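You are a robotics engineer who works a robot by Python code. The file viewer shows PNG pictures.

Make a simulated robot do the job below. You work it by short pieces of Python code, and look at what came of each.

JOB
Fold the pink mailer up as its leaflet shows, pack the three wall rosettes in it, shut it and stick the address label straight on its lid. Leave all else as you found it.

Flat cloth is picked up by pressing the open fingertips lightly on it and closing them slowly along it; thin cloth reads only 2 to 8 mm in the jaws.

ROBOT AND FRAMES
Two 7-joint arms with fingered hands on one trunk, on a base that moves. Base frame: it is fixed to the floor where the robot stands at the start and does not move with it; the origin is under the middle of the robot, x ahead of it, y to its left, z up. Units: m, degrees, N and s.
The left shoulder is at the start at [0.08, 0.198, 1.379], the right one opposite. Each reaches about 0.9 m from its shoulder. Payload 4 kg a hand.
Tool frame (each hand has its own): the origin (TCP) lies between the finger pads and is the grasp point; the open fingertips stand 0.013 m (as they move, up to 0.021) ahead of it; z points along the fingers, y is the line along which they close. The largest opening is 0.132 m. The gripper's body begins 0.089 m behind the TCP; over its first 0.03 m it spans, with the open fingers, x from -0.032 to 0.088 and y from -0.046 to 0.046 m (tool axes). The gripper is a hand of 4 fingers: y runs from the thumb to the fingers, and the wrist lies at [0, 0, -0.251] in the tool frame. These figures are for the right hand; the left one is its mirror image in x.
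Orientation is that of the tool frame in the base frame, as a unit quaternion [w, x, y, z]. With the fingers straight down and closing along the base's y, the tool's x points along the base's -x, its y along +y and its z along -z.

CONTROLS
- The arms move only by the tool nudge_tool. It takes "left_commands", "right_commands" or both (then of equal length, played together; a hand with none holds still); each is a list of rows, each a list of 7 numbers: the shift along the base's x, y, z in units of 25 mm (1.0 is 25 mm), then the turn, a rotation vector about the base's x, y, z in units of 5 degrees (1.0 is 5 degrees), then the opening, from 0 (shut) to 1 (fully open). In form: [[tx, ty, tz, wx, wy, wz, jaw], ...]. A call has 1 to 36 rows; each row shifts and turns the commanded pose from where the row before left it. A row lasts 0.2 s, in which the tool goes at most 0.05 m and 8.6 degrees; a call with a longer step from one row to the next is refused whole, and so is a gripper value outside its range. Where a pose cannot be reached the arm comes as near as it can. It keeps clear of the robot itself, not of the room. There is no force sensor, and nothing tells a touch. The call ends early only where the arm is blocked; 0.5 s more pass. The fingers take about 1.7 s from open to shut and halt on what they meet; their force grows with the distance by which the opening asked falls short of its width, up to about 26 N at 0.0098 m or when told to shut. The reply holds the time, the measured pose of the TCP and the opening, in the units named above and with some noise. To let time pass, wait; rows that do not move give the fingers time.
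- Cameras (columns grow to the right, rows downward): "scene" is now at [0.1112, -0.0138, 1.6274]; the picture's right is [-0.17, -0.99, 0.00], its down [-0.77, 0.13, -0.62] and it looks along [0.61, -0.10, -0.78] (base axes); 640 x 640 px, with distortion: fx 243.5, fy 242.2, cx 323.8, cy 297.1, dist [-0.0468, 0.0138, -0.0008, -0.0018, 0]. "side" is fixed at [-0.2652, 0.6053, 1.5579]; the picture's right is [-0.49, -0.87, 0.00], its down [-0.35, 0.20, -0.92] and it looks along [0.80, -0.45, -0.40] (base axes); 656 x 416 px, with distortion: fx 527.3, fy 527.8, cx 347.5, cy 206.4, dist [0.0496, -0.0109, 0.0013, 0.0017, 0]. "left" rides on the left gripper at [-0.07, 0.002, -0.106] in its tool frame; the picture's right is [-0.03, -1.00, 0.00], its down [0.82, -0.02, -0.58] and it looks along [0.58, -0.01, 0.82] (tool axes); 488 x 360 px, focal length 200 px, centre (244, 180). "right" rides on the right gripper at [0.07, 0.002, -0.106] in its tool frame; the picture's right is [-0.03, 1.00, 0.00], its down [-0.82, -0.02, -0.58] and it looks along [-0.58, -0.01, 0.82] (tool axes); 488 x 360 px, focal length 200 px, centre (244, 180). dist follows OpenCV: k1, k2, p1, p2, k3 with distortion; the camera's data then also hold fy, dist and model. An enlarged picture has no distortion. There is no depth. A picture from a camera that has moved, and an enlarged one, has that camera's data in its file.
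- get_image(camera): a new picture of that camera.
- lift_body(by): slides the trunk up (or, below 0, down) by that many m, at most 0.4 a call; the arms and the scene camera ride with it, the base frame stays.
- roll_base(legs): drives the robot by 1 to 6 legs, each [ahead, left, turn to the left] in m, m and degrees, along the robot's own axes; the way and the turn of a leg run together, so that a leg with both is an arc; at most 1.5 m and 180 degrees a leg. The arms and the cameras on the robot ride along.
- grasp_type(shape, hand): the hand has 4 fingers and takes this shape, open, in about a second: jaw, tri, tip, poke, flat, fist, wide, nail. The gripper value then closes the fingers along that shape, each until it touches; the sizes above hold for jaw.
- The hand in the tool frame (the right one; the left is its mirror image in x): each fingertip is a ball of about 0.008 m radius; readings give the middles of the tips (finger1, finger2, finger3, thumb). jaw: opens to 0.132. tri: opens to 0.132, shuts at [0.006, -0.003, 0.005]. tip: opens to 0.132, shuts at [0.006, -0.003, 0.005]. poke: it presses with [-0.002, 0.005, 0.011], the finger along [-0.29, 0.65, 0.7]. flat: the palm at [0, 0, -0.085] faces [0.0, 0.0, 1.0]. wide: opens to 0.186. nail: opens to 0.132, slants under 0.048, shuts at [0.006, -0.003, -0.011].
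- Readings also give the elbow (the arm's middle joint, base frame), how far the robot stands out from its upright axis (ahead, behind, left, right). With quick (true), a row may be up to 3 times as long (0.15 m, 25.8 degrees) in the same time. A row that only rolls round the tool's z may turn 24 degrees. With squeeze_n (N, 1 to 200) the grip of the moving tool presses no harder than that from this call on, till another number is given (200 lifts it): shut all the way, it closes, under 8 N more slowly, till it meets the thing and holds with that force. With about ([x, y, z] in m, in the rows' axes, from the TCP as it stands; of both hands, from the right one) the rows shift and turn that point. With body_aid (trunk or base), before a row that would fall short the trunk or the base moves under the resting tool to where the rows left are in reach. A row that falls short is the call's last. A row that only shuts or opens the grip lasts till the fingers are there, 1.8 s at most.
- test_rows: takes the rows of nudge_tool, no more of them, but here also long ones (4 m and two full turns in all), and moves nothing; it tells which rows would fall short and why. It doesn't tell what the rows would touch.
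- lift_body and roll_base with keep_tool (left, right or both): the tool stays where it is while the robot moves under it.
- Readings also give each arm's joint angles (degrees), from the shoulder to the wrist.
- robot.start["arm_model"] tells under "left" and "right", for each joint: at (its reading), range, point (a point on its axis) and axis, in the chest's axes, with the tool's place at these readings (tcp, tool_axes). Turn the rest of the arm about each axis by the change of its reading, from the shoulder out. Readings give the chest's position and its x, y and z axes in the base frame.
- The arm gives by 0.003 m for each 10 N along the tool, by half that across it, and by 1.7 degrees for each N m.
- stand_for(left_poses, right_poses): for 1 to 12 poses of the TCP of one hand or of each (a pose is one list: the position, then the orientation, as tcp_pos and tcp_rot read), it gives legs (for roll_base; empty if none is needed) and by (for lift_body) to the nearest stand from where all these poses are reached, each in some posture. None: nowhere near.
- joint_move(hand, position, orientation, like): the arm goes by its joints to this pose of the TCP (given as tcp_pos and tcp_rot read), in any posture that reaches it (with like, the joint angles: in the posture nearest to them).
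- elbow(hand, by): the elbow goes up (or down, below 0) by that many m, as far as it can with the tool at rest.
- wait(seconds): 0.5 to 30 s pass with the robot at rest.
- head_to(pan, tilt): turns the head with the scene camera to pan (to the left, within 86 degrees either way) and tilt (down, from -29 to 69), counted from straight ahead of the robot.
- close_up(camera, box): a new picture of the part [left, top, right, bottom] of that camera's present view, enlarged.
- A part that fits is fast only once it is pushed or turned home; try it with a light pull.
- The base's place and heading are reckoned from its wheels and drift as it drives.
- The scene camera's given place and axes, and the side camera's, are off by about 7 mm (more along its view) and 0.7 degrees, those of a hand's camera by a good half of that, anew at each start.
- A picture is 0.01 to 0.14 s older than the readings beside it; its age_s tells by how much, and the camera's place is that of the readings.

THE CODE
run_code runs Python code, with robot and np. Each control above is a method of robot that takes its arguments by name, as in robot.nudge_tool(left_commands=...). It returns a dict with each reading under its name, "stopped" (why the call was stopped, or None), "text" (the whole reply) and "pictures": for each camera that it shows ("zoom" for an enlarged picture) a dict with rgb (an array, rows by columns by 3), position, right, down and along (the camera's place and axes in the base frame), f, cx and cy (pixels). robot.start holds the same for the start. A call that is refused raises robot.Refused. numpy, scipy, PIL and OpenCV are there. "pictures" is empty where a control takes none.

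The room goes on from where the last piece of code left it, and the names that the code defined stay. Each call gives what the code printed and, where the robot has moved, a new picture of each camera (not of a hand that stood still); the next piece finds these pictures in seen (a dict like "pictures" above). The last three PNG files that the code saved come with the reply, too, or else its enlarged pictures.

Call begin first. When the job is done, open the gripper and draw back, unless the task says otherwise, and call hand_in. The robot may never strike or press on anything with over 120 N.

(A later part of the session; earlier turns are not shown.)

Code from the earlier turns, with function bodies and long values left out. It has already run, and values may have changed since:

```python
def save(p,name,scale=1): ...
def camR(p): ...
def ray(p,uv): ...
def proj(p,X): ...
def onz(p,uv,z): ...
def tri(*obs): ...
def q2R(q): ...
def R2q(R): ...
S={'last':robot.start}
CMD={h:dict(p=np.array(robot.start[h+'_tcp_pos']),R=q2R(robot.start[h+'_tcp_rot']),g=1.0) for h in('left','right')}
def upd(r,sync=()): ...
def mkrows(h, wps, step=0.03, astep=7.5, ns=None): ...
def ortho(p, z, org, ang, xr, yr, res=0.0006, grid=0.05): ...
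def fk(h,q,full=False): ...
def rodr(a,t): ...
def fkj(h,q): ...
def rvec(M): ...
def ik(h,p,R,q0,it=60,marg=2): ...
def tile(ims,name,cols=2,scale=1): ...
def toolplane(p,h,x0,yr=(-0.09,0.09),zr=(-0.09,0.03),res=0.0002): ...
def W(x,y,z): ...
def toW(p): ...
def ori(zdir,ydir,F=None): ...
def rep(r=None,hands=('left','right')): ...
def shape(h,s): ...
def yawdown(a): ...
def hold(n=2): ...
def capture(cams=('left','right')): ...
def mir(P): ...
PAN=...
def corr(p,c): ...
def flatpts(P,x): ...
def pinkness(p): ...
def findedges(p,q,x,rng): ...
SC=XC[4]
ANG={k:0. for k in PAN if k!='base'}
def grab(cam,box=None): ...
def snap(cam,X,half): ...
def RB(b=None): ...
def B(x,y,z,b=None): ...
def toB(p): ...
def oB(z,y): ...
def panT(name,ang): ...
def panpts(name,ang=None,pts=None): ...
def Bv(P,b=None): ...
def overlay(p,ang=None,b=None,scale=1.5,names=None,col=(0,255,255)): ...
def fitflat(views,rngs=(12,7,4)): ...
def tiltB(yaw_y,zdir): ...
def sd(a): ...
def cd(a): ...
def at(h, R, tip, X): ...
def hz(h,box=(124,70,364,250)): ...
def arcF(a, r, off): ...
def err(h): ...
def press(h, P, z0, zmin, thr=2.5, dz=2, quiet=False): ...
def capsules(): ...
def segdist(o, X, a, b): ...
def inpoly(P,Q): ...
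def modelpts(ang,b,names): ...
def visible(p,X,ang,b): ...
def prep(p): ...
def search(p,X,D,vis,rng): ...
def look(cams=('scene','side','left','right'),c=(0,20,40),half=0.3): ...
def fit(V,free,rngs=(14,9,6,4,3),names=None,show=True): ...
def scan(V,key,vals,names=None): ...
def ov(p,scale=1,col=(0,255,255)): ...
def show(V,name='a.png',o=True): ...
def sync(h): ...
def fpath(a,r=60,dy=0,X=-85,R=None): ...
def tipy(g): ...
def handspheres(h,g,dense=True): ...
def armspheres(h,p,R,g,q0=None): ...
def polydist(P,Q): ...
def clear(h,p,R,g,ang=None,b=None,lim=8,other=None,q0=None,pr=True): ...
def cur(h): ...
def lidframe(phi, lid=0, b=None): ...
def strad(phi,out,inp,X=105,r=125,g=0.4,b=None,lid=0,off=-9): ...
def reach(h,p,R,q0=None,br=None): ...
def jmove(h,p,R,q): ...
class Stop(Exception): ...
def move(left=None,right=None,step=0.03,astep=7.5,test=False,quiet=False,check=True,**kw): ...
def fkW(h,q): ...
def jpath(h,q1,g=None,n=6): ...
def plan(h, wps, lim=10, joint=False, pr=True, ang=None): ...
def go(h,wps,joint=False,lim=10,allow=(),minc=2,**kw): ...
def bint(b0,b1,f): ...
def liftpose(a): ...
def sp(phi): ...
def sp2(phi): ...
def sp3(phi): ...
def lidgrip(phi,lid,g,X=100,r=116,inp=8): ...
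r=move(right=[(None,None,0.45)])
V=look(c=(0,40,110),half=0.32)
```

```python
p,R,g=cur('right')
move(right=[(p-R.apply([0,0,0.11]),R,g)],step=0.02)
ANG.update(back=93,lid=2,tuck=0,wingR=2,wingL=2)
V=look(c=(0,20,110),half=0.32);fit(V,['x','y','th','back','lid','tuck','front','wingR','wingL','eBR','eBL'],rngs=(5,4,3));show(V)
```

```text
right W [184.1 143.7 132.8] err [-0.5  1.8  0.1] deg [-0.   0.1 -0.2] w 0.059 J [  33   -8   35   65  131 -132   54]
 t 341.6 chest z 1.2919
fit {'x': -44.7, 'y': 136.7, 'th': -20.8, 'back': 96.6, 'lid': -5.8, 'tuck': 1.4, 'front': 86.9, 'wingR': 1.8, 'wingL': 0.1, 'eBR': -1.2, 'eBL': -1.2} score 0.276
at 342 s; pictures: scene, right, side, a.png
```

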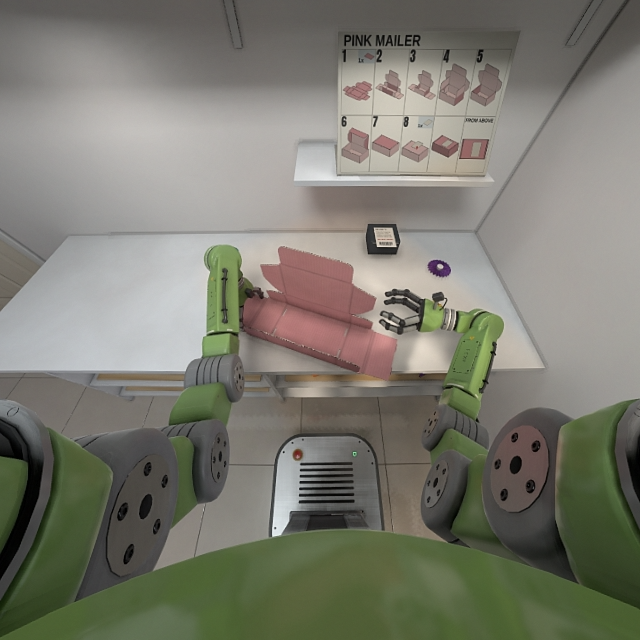

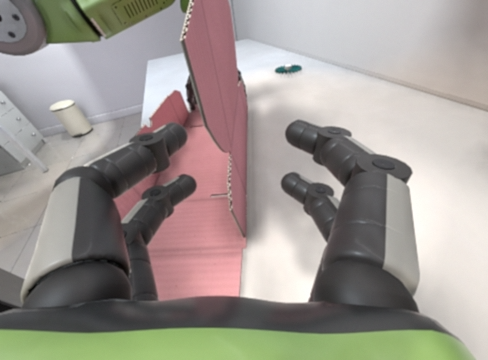

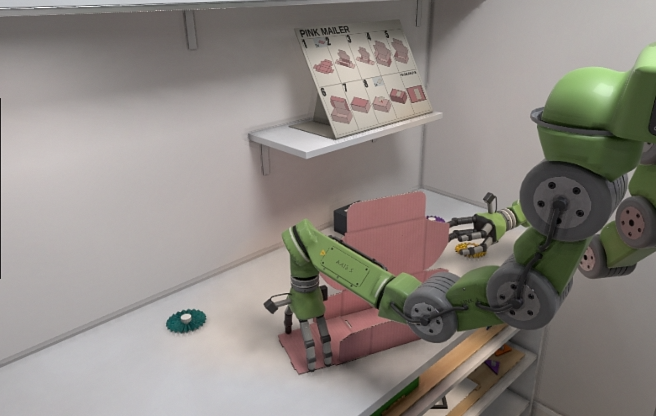

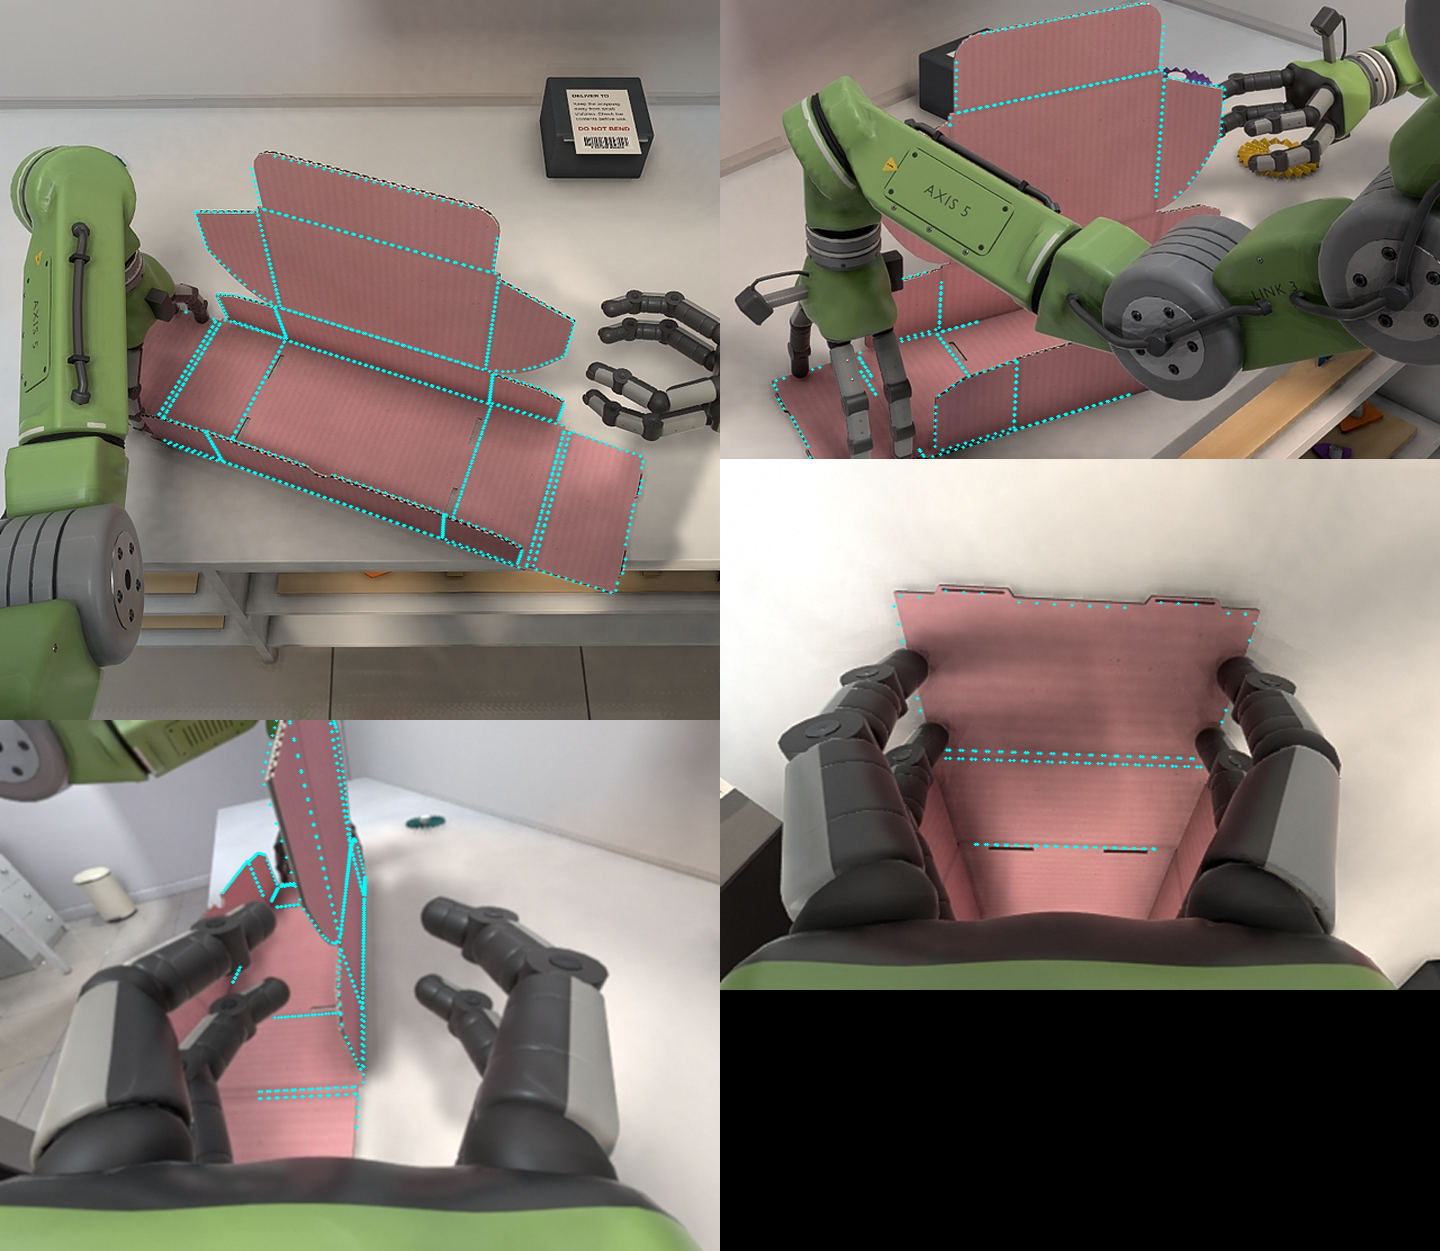

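```python
def measure(keys,c=(0,20,110),half=0.32,rngs=(6,4,3),name='a.png',cams=('scene','side','left','right')):
    V=look(cams,c=c,half=half);fit(V,keys,rngs=rngs)
    if name: show(V,name)
    S['V']=V;return V
def backpush(phi):
    go('right',[lidgrip(ANG['back'],ANG['lid'],0.25)],step=0.02,quiet=True)
    move(right=[lidgrip(a,-12,0.25) for a in np.linspace(90,phi,6)],quiet=True)
    ANG.update(back=phi+14,lid=-15);V=look(c=(0,60,110),half=0.32);scan(V,'lid',range(-30,0,2));fit(V,['back','lid'],rngs=(9,6,4,3));show(V,'b.png')
    move(right=[lidgrip(a,-8,0.25) for a in np.linspace(phi,90,5)],quiet=True)
    p,R,g=cur('right');move(right=[(p-R.apply([0,0,0.11]),R,g)],step=0.02,quiet=True)
    ANG.update(back=92,lid=-8);measure(['x','y','th','back','lid','tuck','front'],rngs=(9,6,4,3))
backpush(58)
```

```text
plan right [  17  -13   31   73  115 -105   34] {'wingR:Mtip': -1, 'wingR:Md': 4}
Traceback (most recent call last):
  File "code59", line 12, in <module>
    backpush(58)
    ~~~~~~~~^^^^
  File "code59", line 6, in backpush
    go('right',[lidgrip(ANG['back'],ANG['lid'],0.25)],step=0.02,quiet=True)
    ~~^^^^^^^^^^^^^^^^^^^^^^^^^^^^^^^^^^^^^^^^^^^^^^^^^^^^^^^^^^^^^^^^^^^^^
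  File "code41", line 27, in go
    if bad: raise Stop('collision planned '+str(bad))
            ^^^^^^^^^^^^^^^^^^^^^^^^^^^^^^^^^^^^^^^^^
Stop: collision planned {'wingR:Mtip': -1}
at 342 s; pictures: none, as the robot has not moved
```

```python
def backpush(phi):
    p,R,g=lidgrip(ANG['back'],ANG['lid'],0.25)
    go('right',[(p-R.apply([0,0,0.11]),R,g),(p,R,g)],step=0.02,quiet=True)
    move(right=[lidgrip(a,-12,0.25) for a in np.linspace(90,phi,6)],quiet=True)
    ANG.update(back=phi+14,lid=-15);V=look(c=(0,60,110),half=0.32);scan(V,'lid',range(-30,0,2));fit(V,['back','lid'],rngs=(9,6,4,3));show(V,'b.png')
    move(right=[lidgrip(a,-8,0.25) for a in np.linspace(phi,90,5)],quiet=True)
    p,R,g=cur('right');move(right=[(p-R.apply([0,0,0.11]),R,g)],step=0.02,quiet=True)
    ANG.update(back=92,lid=-8);measure(['x','y','th','back','lid','tuck','front'],rngs=(9,6,4,3))
backpush(58)
```

```text
fit {'back': 65.0, 'lid': -13.6} score 0.277
fit {'x': -45.0, 'y': 135.7, 'th': -20.9, 'back': 84.3, 'lid': -4.6, 'tuck': -22.4, 'front': 87.4} score 0.241
at 350 s; pictures: scene, right, side, b.png, a.png
```

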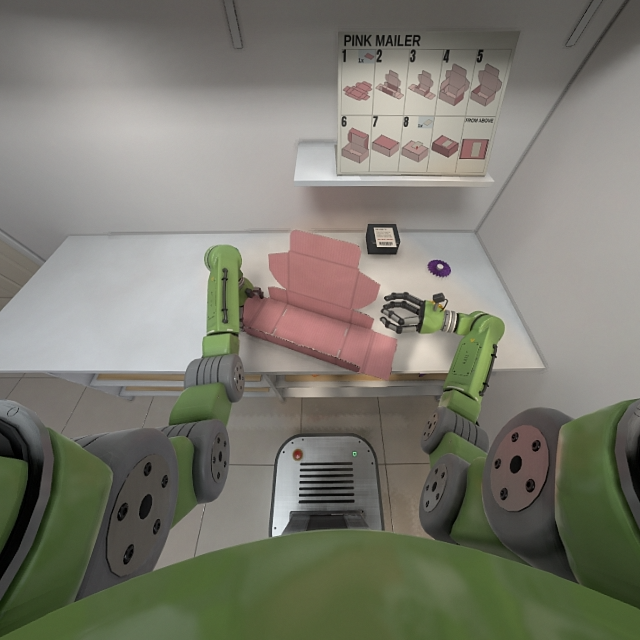

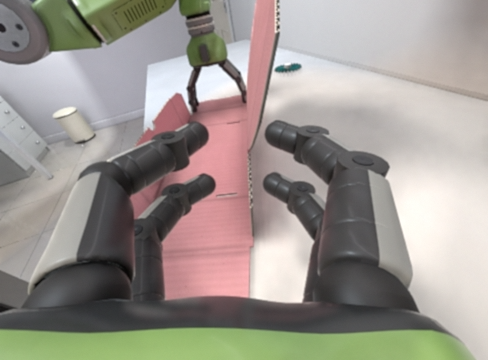

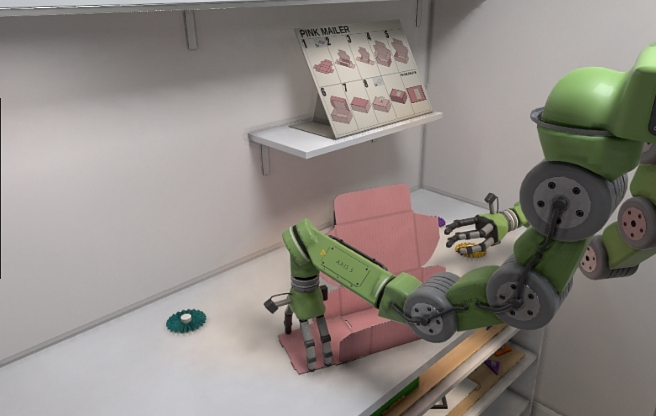

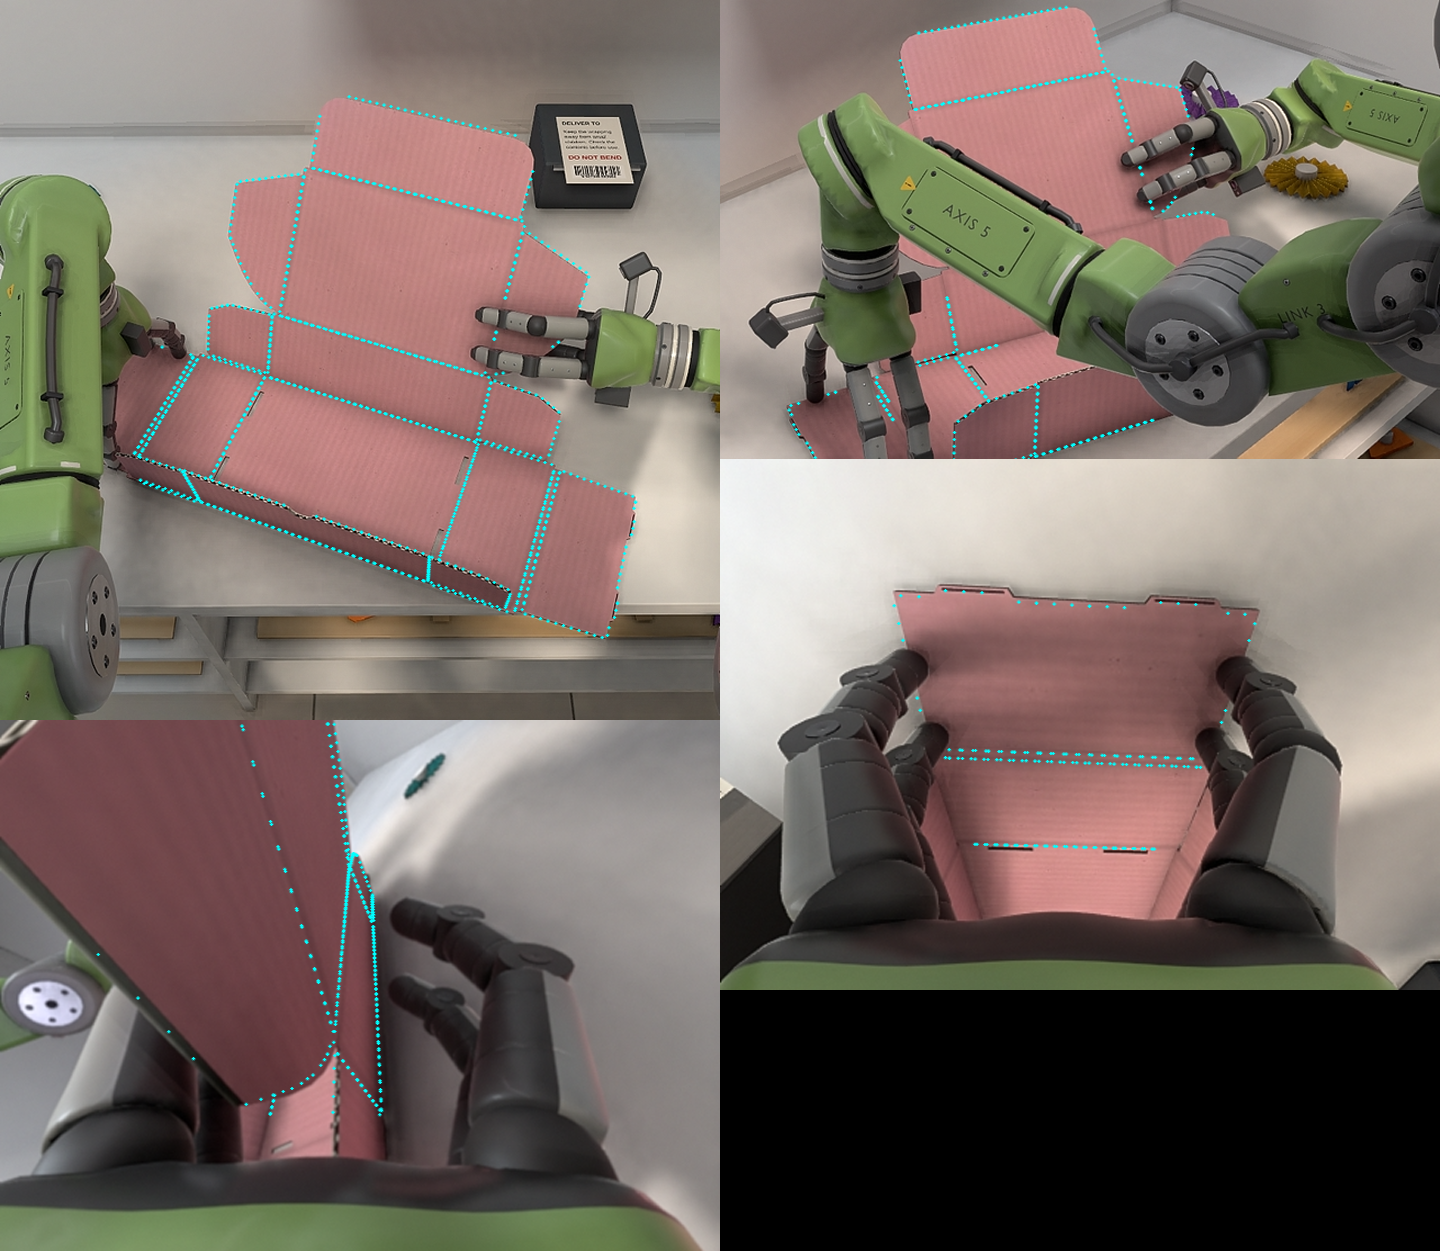

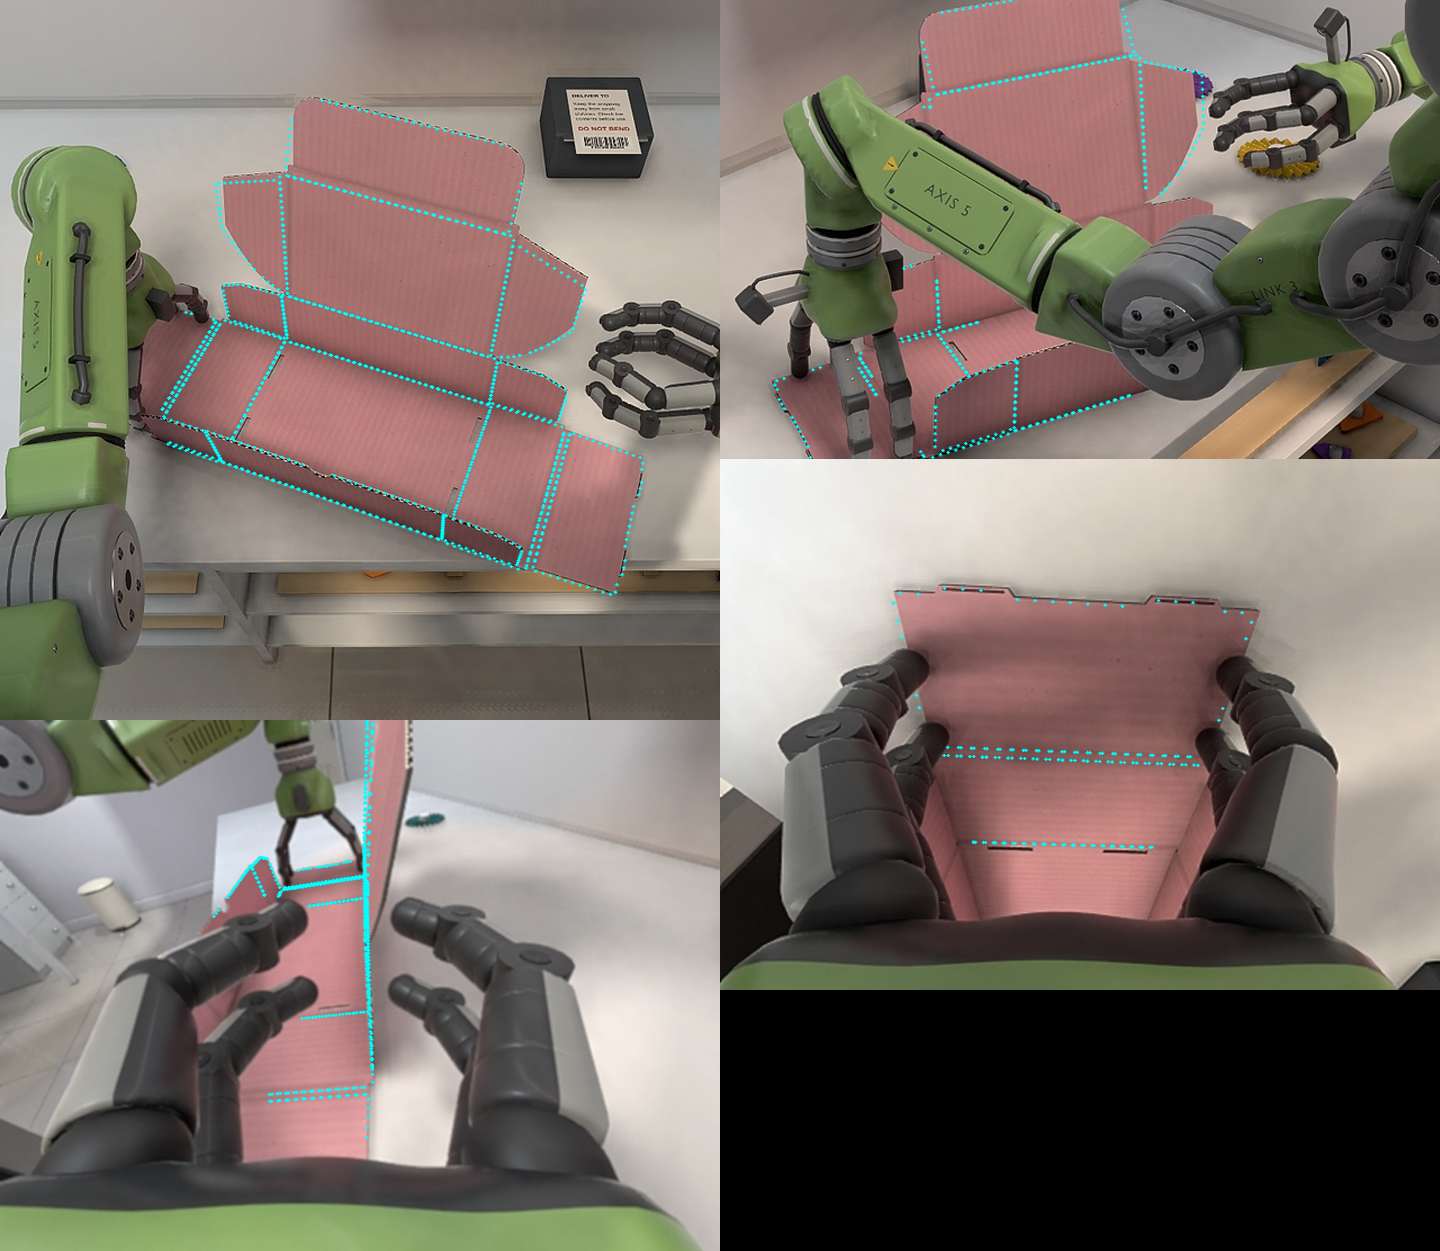

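```python
ANG.update(tuck=0,lid=-10,wingR=0,wingL=0);fit(S['V'],['back','lid','tuck','wingR'],rngs=(6,4,3))
def backfwd(phi):
    p,R,g=lidgrip(ANG['back'],ANG['lid'],0.2)
    go('right',[(p-R.apply([0,0,0.11]),R,g),(p,R,g)],step=0.02,quiet=True)
    move(right=[lidgrip(a,-18,0.12) for a in np.linspace(92,phi,8)],quiet=True)
    old=dict(ANG);ANG.update(back=phi-8,lid=-3);V=look(c=(0,30,110),half=0.32);scan(V,'back',range(phi-16,phi,2));fit(V,['back','lid'],rngs=(6,4,3))
    move(right=[lidgrip(a,-12,0.2) for a in np.linspace(phi,88,8)],quiet=True)
    p,R,g=cur('right');move(right=[(p-R.apply([0,0,0.11]),R,g)],step=0.02,quiet=True)
    ANG.update(old);V=look(c=(0,20,110),half=0.32);scan(V,'back',range(82,96,1));fit(V,['x','y','th','back','lid'],rngs=(6,4,3));show(V)
backfwd(124)
```

```text
fit {'back': 84.4, 'lid': -10.5, 'tuck': -0.3, 'wingR': -0.1} score 0.271
fit {'back': 114.9, 'lid': -4.4} score 0.297
fit {'x': -44.8, 'y': 136.1, 'th': -20.9, 'back': 90.5, 'lid': -7.0} score 0.272
at 358 s; pictures: scene, right, side, a.png
```

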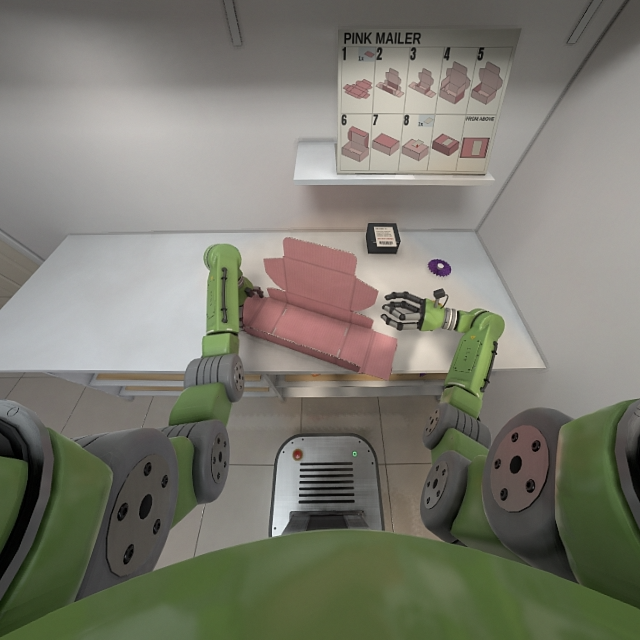

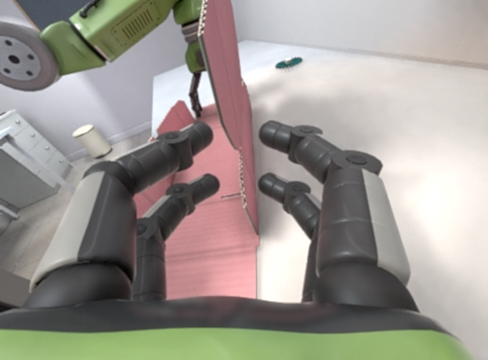

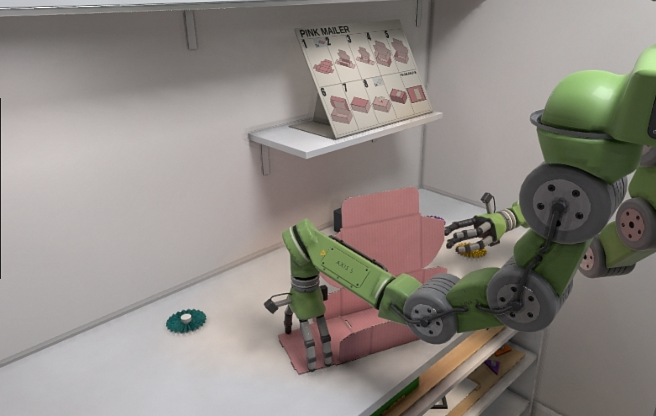

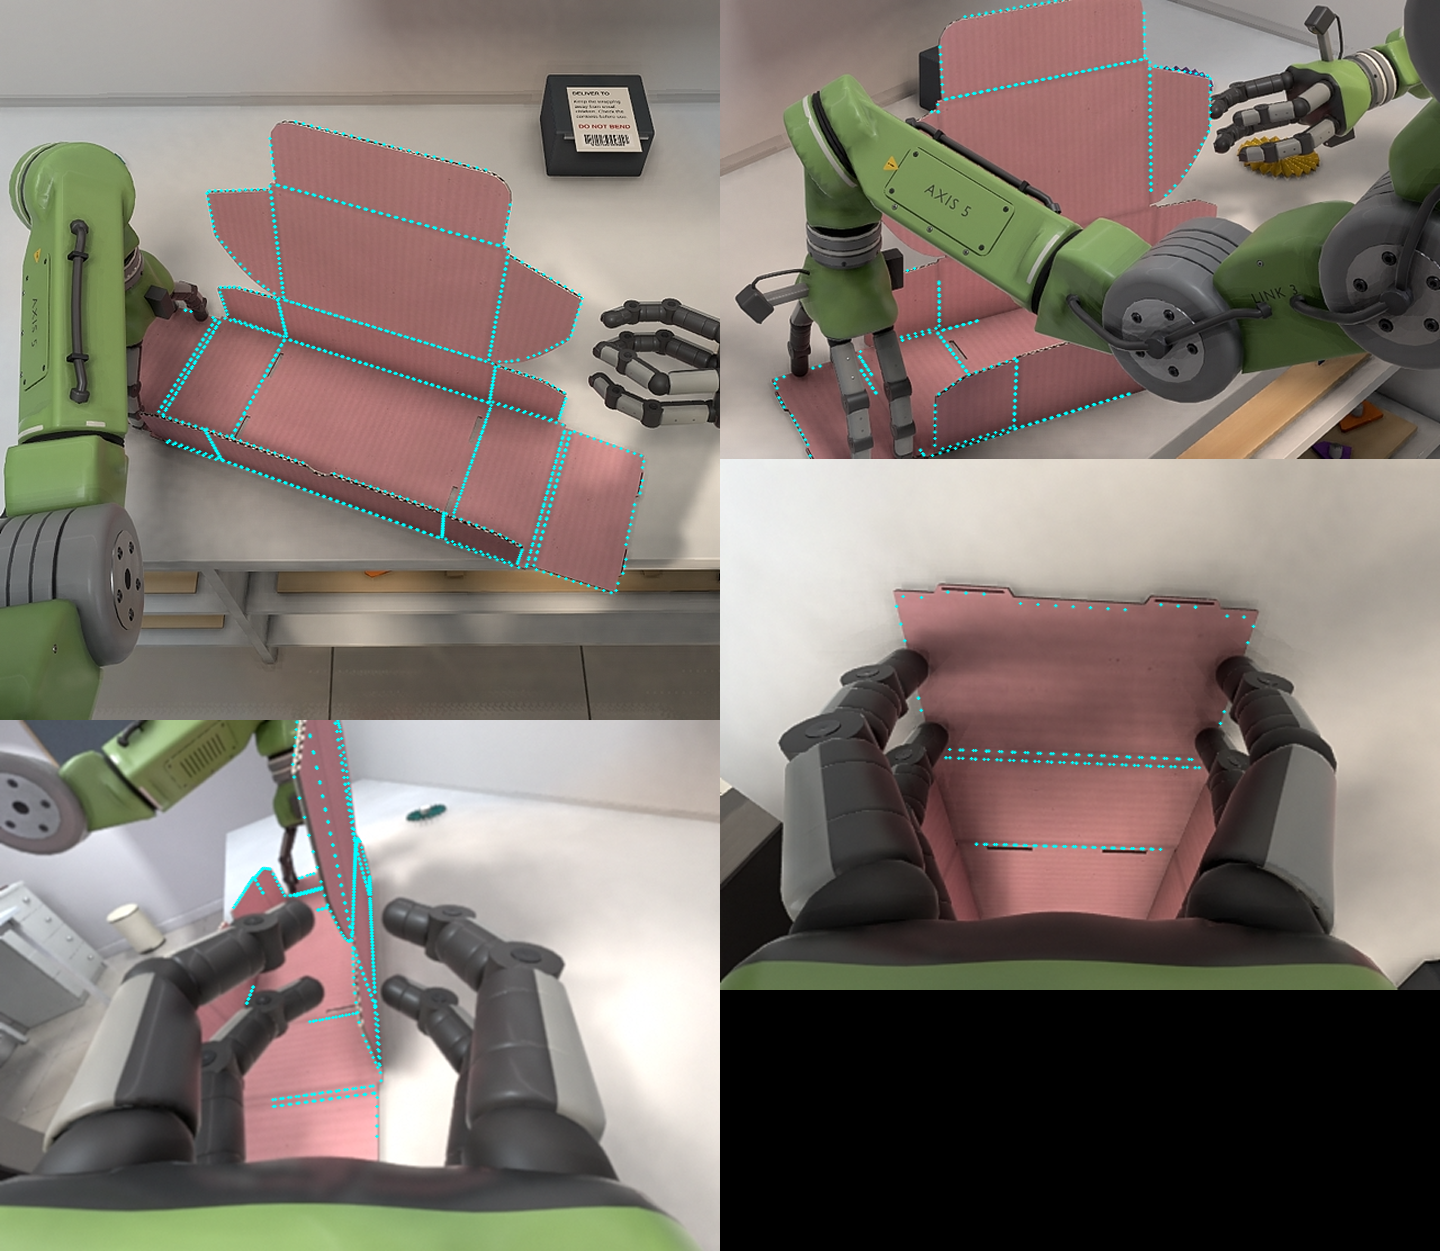

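```python
def mindist(h,p,R,g,names,ang=None):
    ang=dict(ANG,**(ang or {}));Sx,lab=handspheres(h,g);C=np.array(p)+R.apply(Sx[:,:3]/1000)
    Cb=RB().inv().apply(C-Bv([0,0,0]))*1000;best=(1e9,'')
    for n in names:
        Rm,t=panT(n,ang);L=(Cb-t)@Rm;d=np.hypot(polydist(np.array(PAN[n][1])*SC,L[:,:2]),L[:,2])-Sx[:,3]-1
        if d.min()<best[0]:best=(d.min(),n+':'+lab[d.argmin()])
    return best
def earpose(h,th,tilt=28,z=40,r=58):
    sg=1 if h=='right' else -1;sn='R' if sg>0 else 'L'
    R=oB([-sg*cd(tilt),0,-sd(tilt)],[0,1,0])
    ty=76.5-r*sd(th)+9*cd(th);g=(ty-8)/66;X0=114.7+r*cd(th)+9*sd(th)
    P=lambda X:at(h,R,(0,0,5),B(sg*X,-1,z))
    if th<30: return P(X0+6),R,ty,None
    X=X0+30;a={'eB'+sn:th,'eF'+sn:th}
    while X>X0-25:
        d,l=mindist(h,P(X),R,g,list(a),a)
        if d<=0:break
        X-=0.5
    return P(X),R,ty,l
for th in(0,15,30,45,60,75,90,105,120,130,136):
    p,R,ty,l=earpose('right',th);print(th,toB(p),round(ty,1),l,end=' ');clear('right',p,R,(ty-8)/66,dict(eBR=th,eFR=th),lim=3,other=cur('left'))
```

```text
0 [183.1  -1.   42.3] 85.5 None right reach [  27  -28   36   85  103 -120   41] {'eFR:Mtip': -7, 'eFR:Md': -3, 'eBR:Ptip': -7, 'eBR:Pd': -5}
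15 [183.5  -1.   42.3] 70.2 None right reach [  27  -28   36   85  103 -120   41] {'eFR:Mtip': -1, 'eFR:Md': -3, 'eFR:Mm': 2, 'eBR:Ptip': -1, 'eBR:Pd': -2, 'eBR:Pm': 2}
30 [183.3  -1.   42.3] 55.3 eFR:Mtip right reach [  27  -28   36   85  103 -120   41] {'eFR:Mtip': 0, 'eFR:Md': 2, 'eBR:Ptip': 1, 'eBR:Pd': 3}
45 [175.5  -1.   42.3] 41.9 eFR:Mtip right reach [  25  -28   36   85  102 -118   40] {'eFR:Mtip': 0, 'eBR:Ptip': 0}
60 [164.4  -1.   42.3] 30.8 eFR:Mtip right reach [  23  -28   36   85  100 -115   40] {'eFR:Mtip': 0, 'eBR:Ptip': 0}
75 [151.3  -1.   42.3] 22.8 eFR:Mtip right reach [  21  -28   35   86   98 -112   39] {'eFR:Mtip': 0, 'eBR:Ptip': 0}
90 [136.1  -1.   42.3] 18.5 eBR:Ptip right reach [  18  -27   35   86   96 -108   39] {'eFR:Mtip': 0, 'eBR:Ptip': 0}
105 [120.8  -1.   42.3] 18.1 eBR:Ptip right reach [  15  -27   35   86   94 -104   39] {'eFR:Mtip': 0, 'eBR:Ptip': 0}
120 [105.9  -1.   42.3] 21.8 eBR:Ptip right reach [  12  -27   34   86   92 -101   39] {'eFR:Mtip': 0, 'eFR:Md': 3, 'eBR:Ptip': 0, 'eBR:Pd': 2}
130 [96.7 -1.  42.3] 26.3 eBR:Ptip right reach [ 10 -26  34  85  91 -99  38] {'eFR:Mtip': 0, 'eFR:Md': 2, 'eBR:Ptip': 0, 'eBR:Pd': 1}
136 [91.6 -1.  42.3] 29.7 eBR:Ptip right reach [  9 -26  34  85  91 -98  39] {'eFR:Mtip': 0, 'eFR:Md': 2, 'eBR:Ptip': 0, 'eBR:Pd': 1}
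at 358 s; pictures: none, as the robot has not moved
```

```python
p0,R0,_,_=earpose('right',0)
go('right',[(B(240,30,110),None,None),(B(235,-1,60),R0,0.3)],quiet=True)
shape('right','wide')
move(right=[(B(225,-1,44),R0,1),(B(178,-1,44),R0,1)],step=0.012)
print(S['last']['right_fingertips'])
def gw(ty): return float(np.clip((2*ty-16)/186,0,1))
def earstep(h,ths):
    for th in ths:
        p,R,ty,l=earpose(h,th)
        if th<30:p=B((181 if h=='right' else -181),-1,43)
        if abs(gw(ty)-CMD[h]['g'])>0.02: move(**{h:[(None,None,gw(ty))]},quiet=True)
        move(**{h:[(p,R,None)]},quiet=True,step=0.006)
earstep('right',[0,15,30]);print(S['last']['right_fingertips'])
i1=grab('right')
earstep('right',[38,45,52,60,68,75,82,90]);print(S['last']['right_fingertips']);rep()
ANG.update(eFR=90,eBR=90);V=measure(['eFR','eBR','front','back','lid'],c=(60,0,50),half=0.22,rngs=(9,6,4,3));save(i1,'b.png')
```

```text
right W [118.8  72.4  44. ] err [-2.2  0.8 -0. ] deg [0.2 0.3 0.1] w 0.1857 J [  26  -27   34   87  102 -119   41]
 t 362.5 chest z 1.2898
[[0.0186, 0.1025, -0.0125], [-0.0175, 0.102, -0.0125], [-0.0182, -0.1021, -0.0127], [0.0187, -0.1008, -0.0145]]
[[0.0181, 0.0475, 0.0065], [-0.018, 0.0444, 0.006], [-0.0179, -0.0446, 0.006], [0.0193, -0.0497, 0.0065]]
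[[0.0176, 0.019, 0.0044], [-0.0174, 0.0158, 0.0039], [-0.0189, -0.0156, 0.0037], [0.0183, -0.0171, 0.0038]]
left W [-261.7  218.9   13.8] err [ 1.6 -0.2  7.8] deg [ 0.   0.4 -0.4] w 0.1214 J [   8   13   32   58   46 -129 -161]
right W [81.1 86.9 42.4] err [-0.9  0.2  0.1] deg [0.2 0.3 0.1] w 0.0235 J [  17  -26   32   88   97 -108   39]
 t 380.6 chest z 1.2902
fit {'eFR': 92.2, 'eBR': 93.0, 'front': 81.9, 'back': 91.8, 'lid': -10.4} score 0.239
at 381 s; pictures: scene, right, side, a.png, b.png
```

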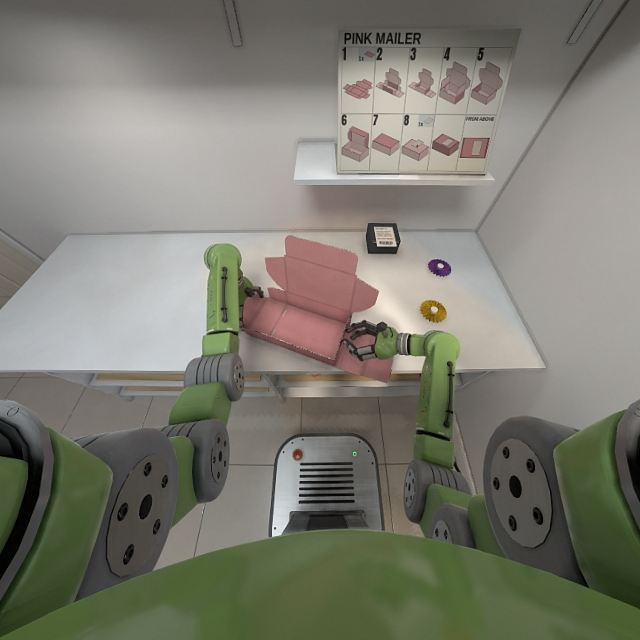

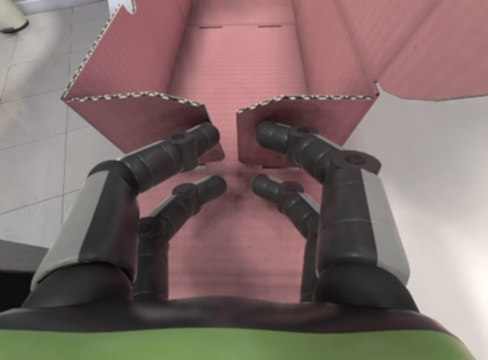

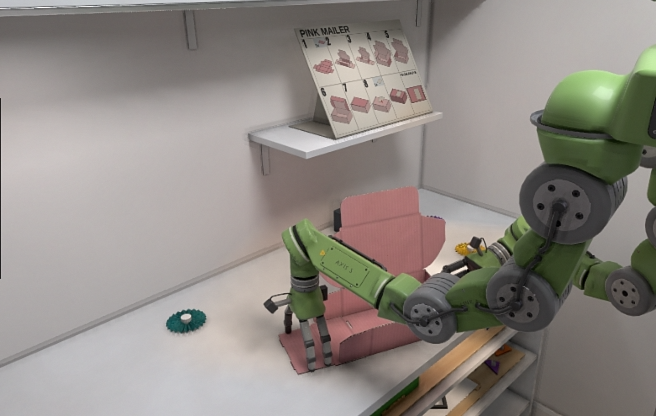

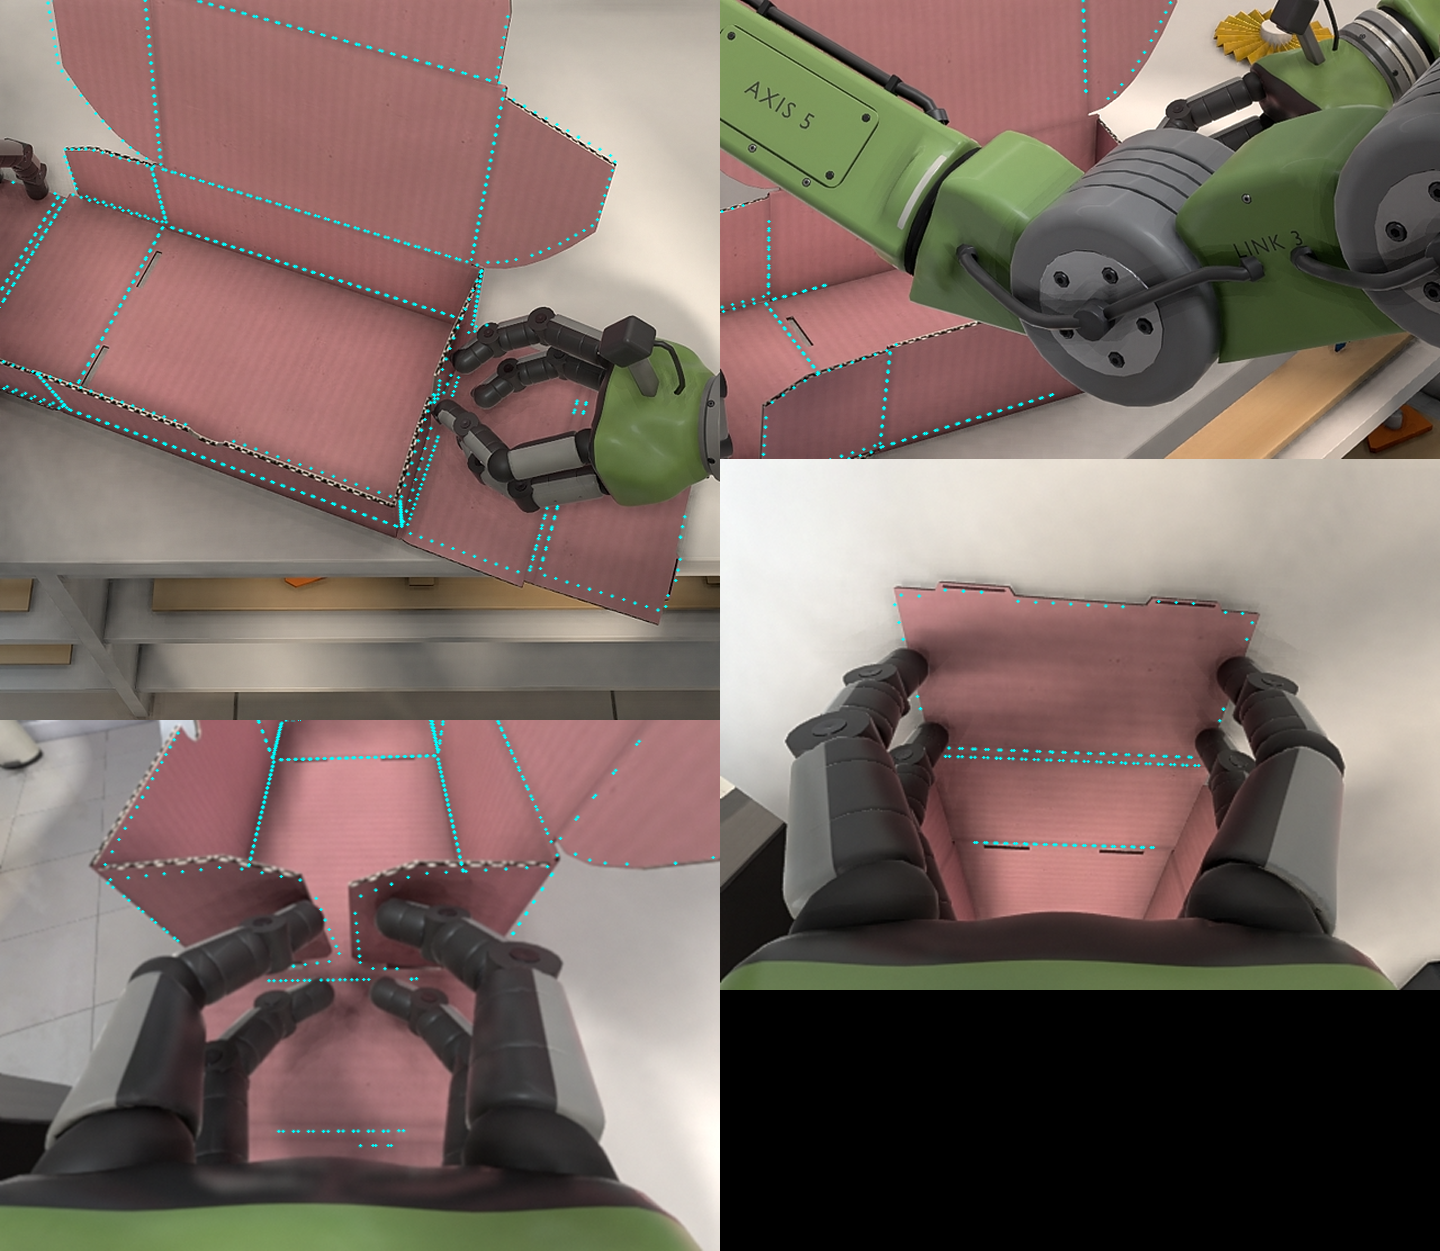

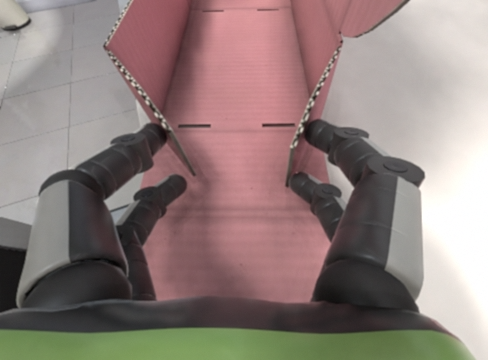

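```python
ANG['front']=86;fit(S['V'],['x','y','th','eFR','eBR','front','back','lid'],rngs=(9,6,4,3))
ANG.update(front=87,back=90.5)
def gw(ty): return float(np.interp(ty,[6,17,46,101],[0,0.113,0.51,1]))
earstep('right',[98,105,112,118,122]);print(S['last']['right_fingertips'])
ANG.update(eFR=122,eBR=122);V=measure(['x','y','th','eFR','eBR','front','back','lid'],c=(60,0,50),half=0.22,rngs=(9,6,4,3),name='b.png')
p,R,g=cur('right');move(right=[(p+RB().apply([0.075,0,0.003]),R,g)],step=0.008,quiet=True)
ANG.update(eFR=80,eBR=80,front=87,back=90);V=look(c=(60,0,50),half=0.22);scan(V,'eFR',range(60,100,3));scan(V,'eBR',range(60,100,3));fit(V,['x','y','th','eFR','eBR','front','back','lid'],rngs=(6,4,3));show(V)
```

```text
fit {'x': -45.7, 'y': 131.8, 'th': -21.8, 'eFR': 94.5, 'eBR': 95.1, 'front': 85.1, 'back': 88.7, 'lid': -7.1} score 0.303
[[0.0177, 0.0268, 0.0049], [-0.0179, 0.0244, 0.0058], [-0.0186, -0.0251, 0.005], [0.0175, -0.0274, 0.0056]]
fit {'x': -45.6, 'y': 131.3, 'th': -22.0, 'eFR': 124.4, 'eBR': 123.6, 'front': 80.4, 'back': 84.7, 'lid': -9.0} score 0.285
fit {'x': -45.5, 'y': 131.2, 'th': -21.9, 'eFR': 92.3, 'eBR': 92.0, 'front': 80.8, 'back': 85.0, 'lid': -8.9} score 0.301
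at 390 s; pictures: scene, right, side, b.png, a.png
```

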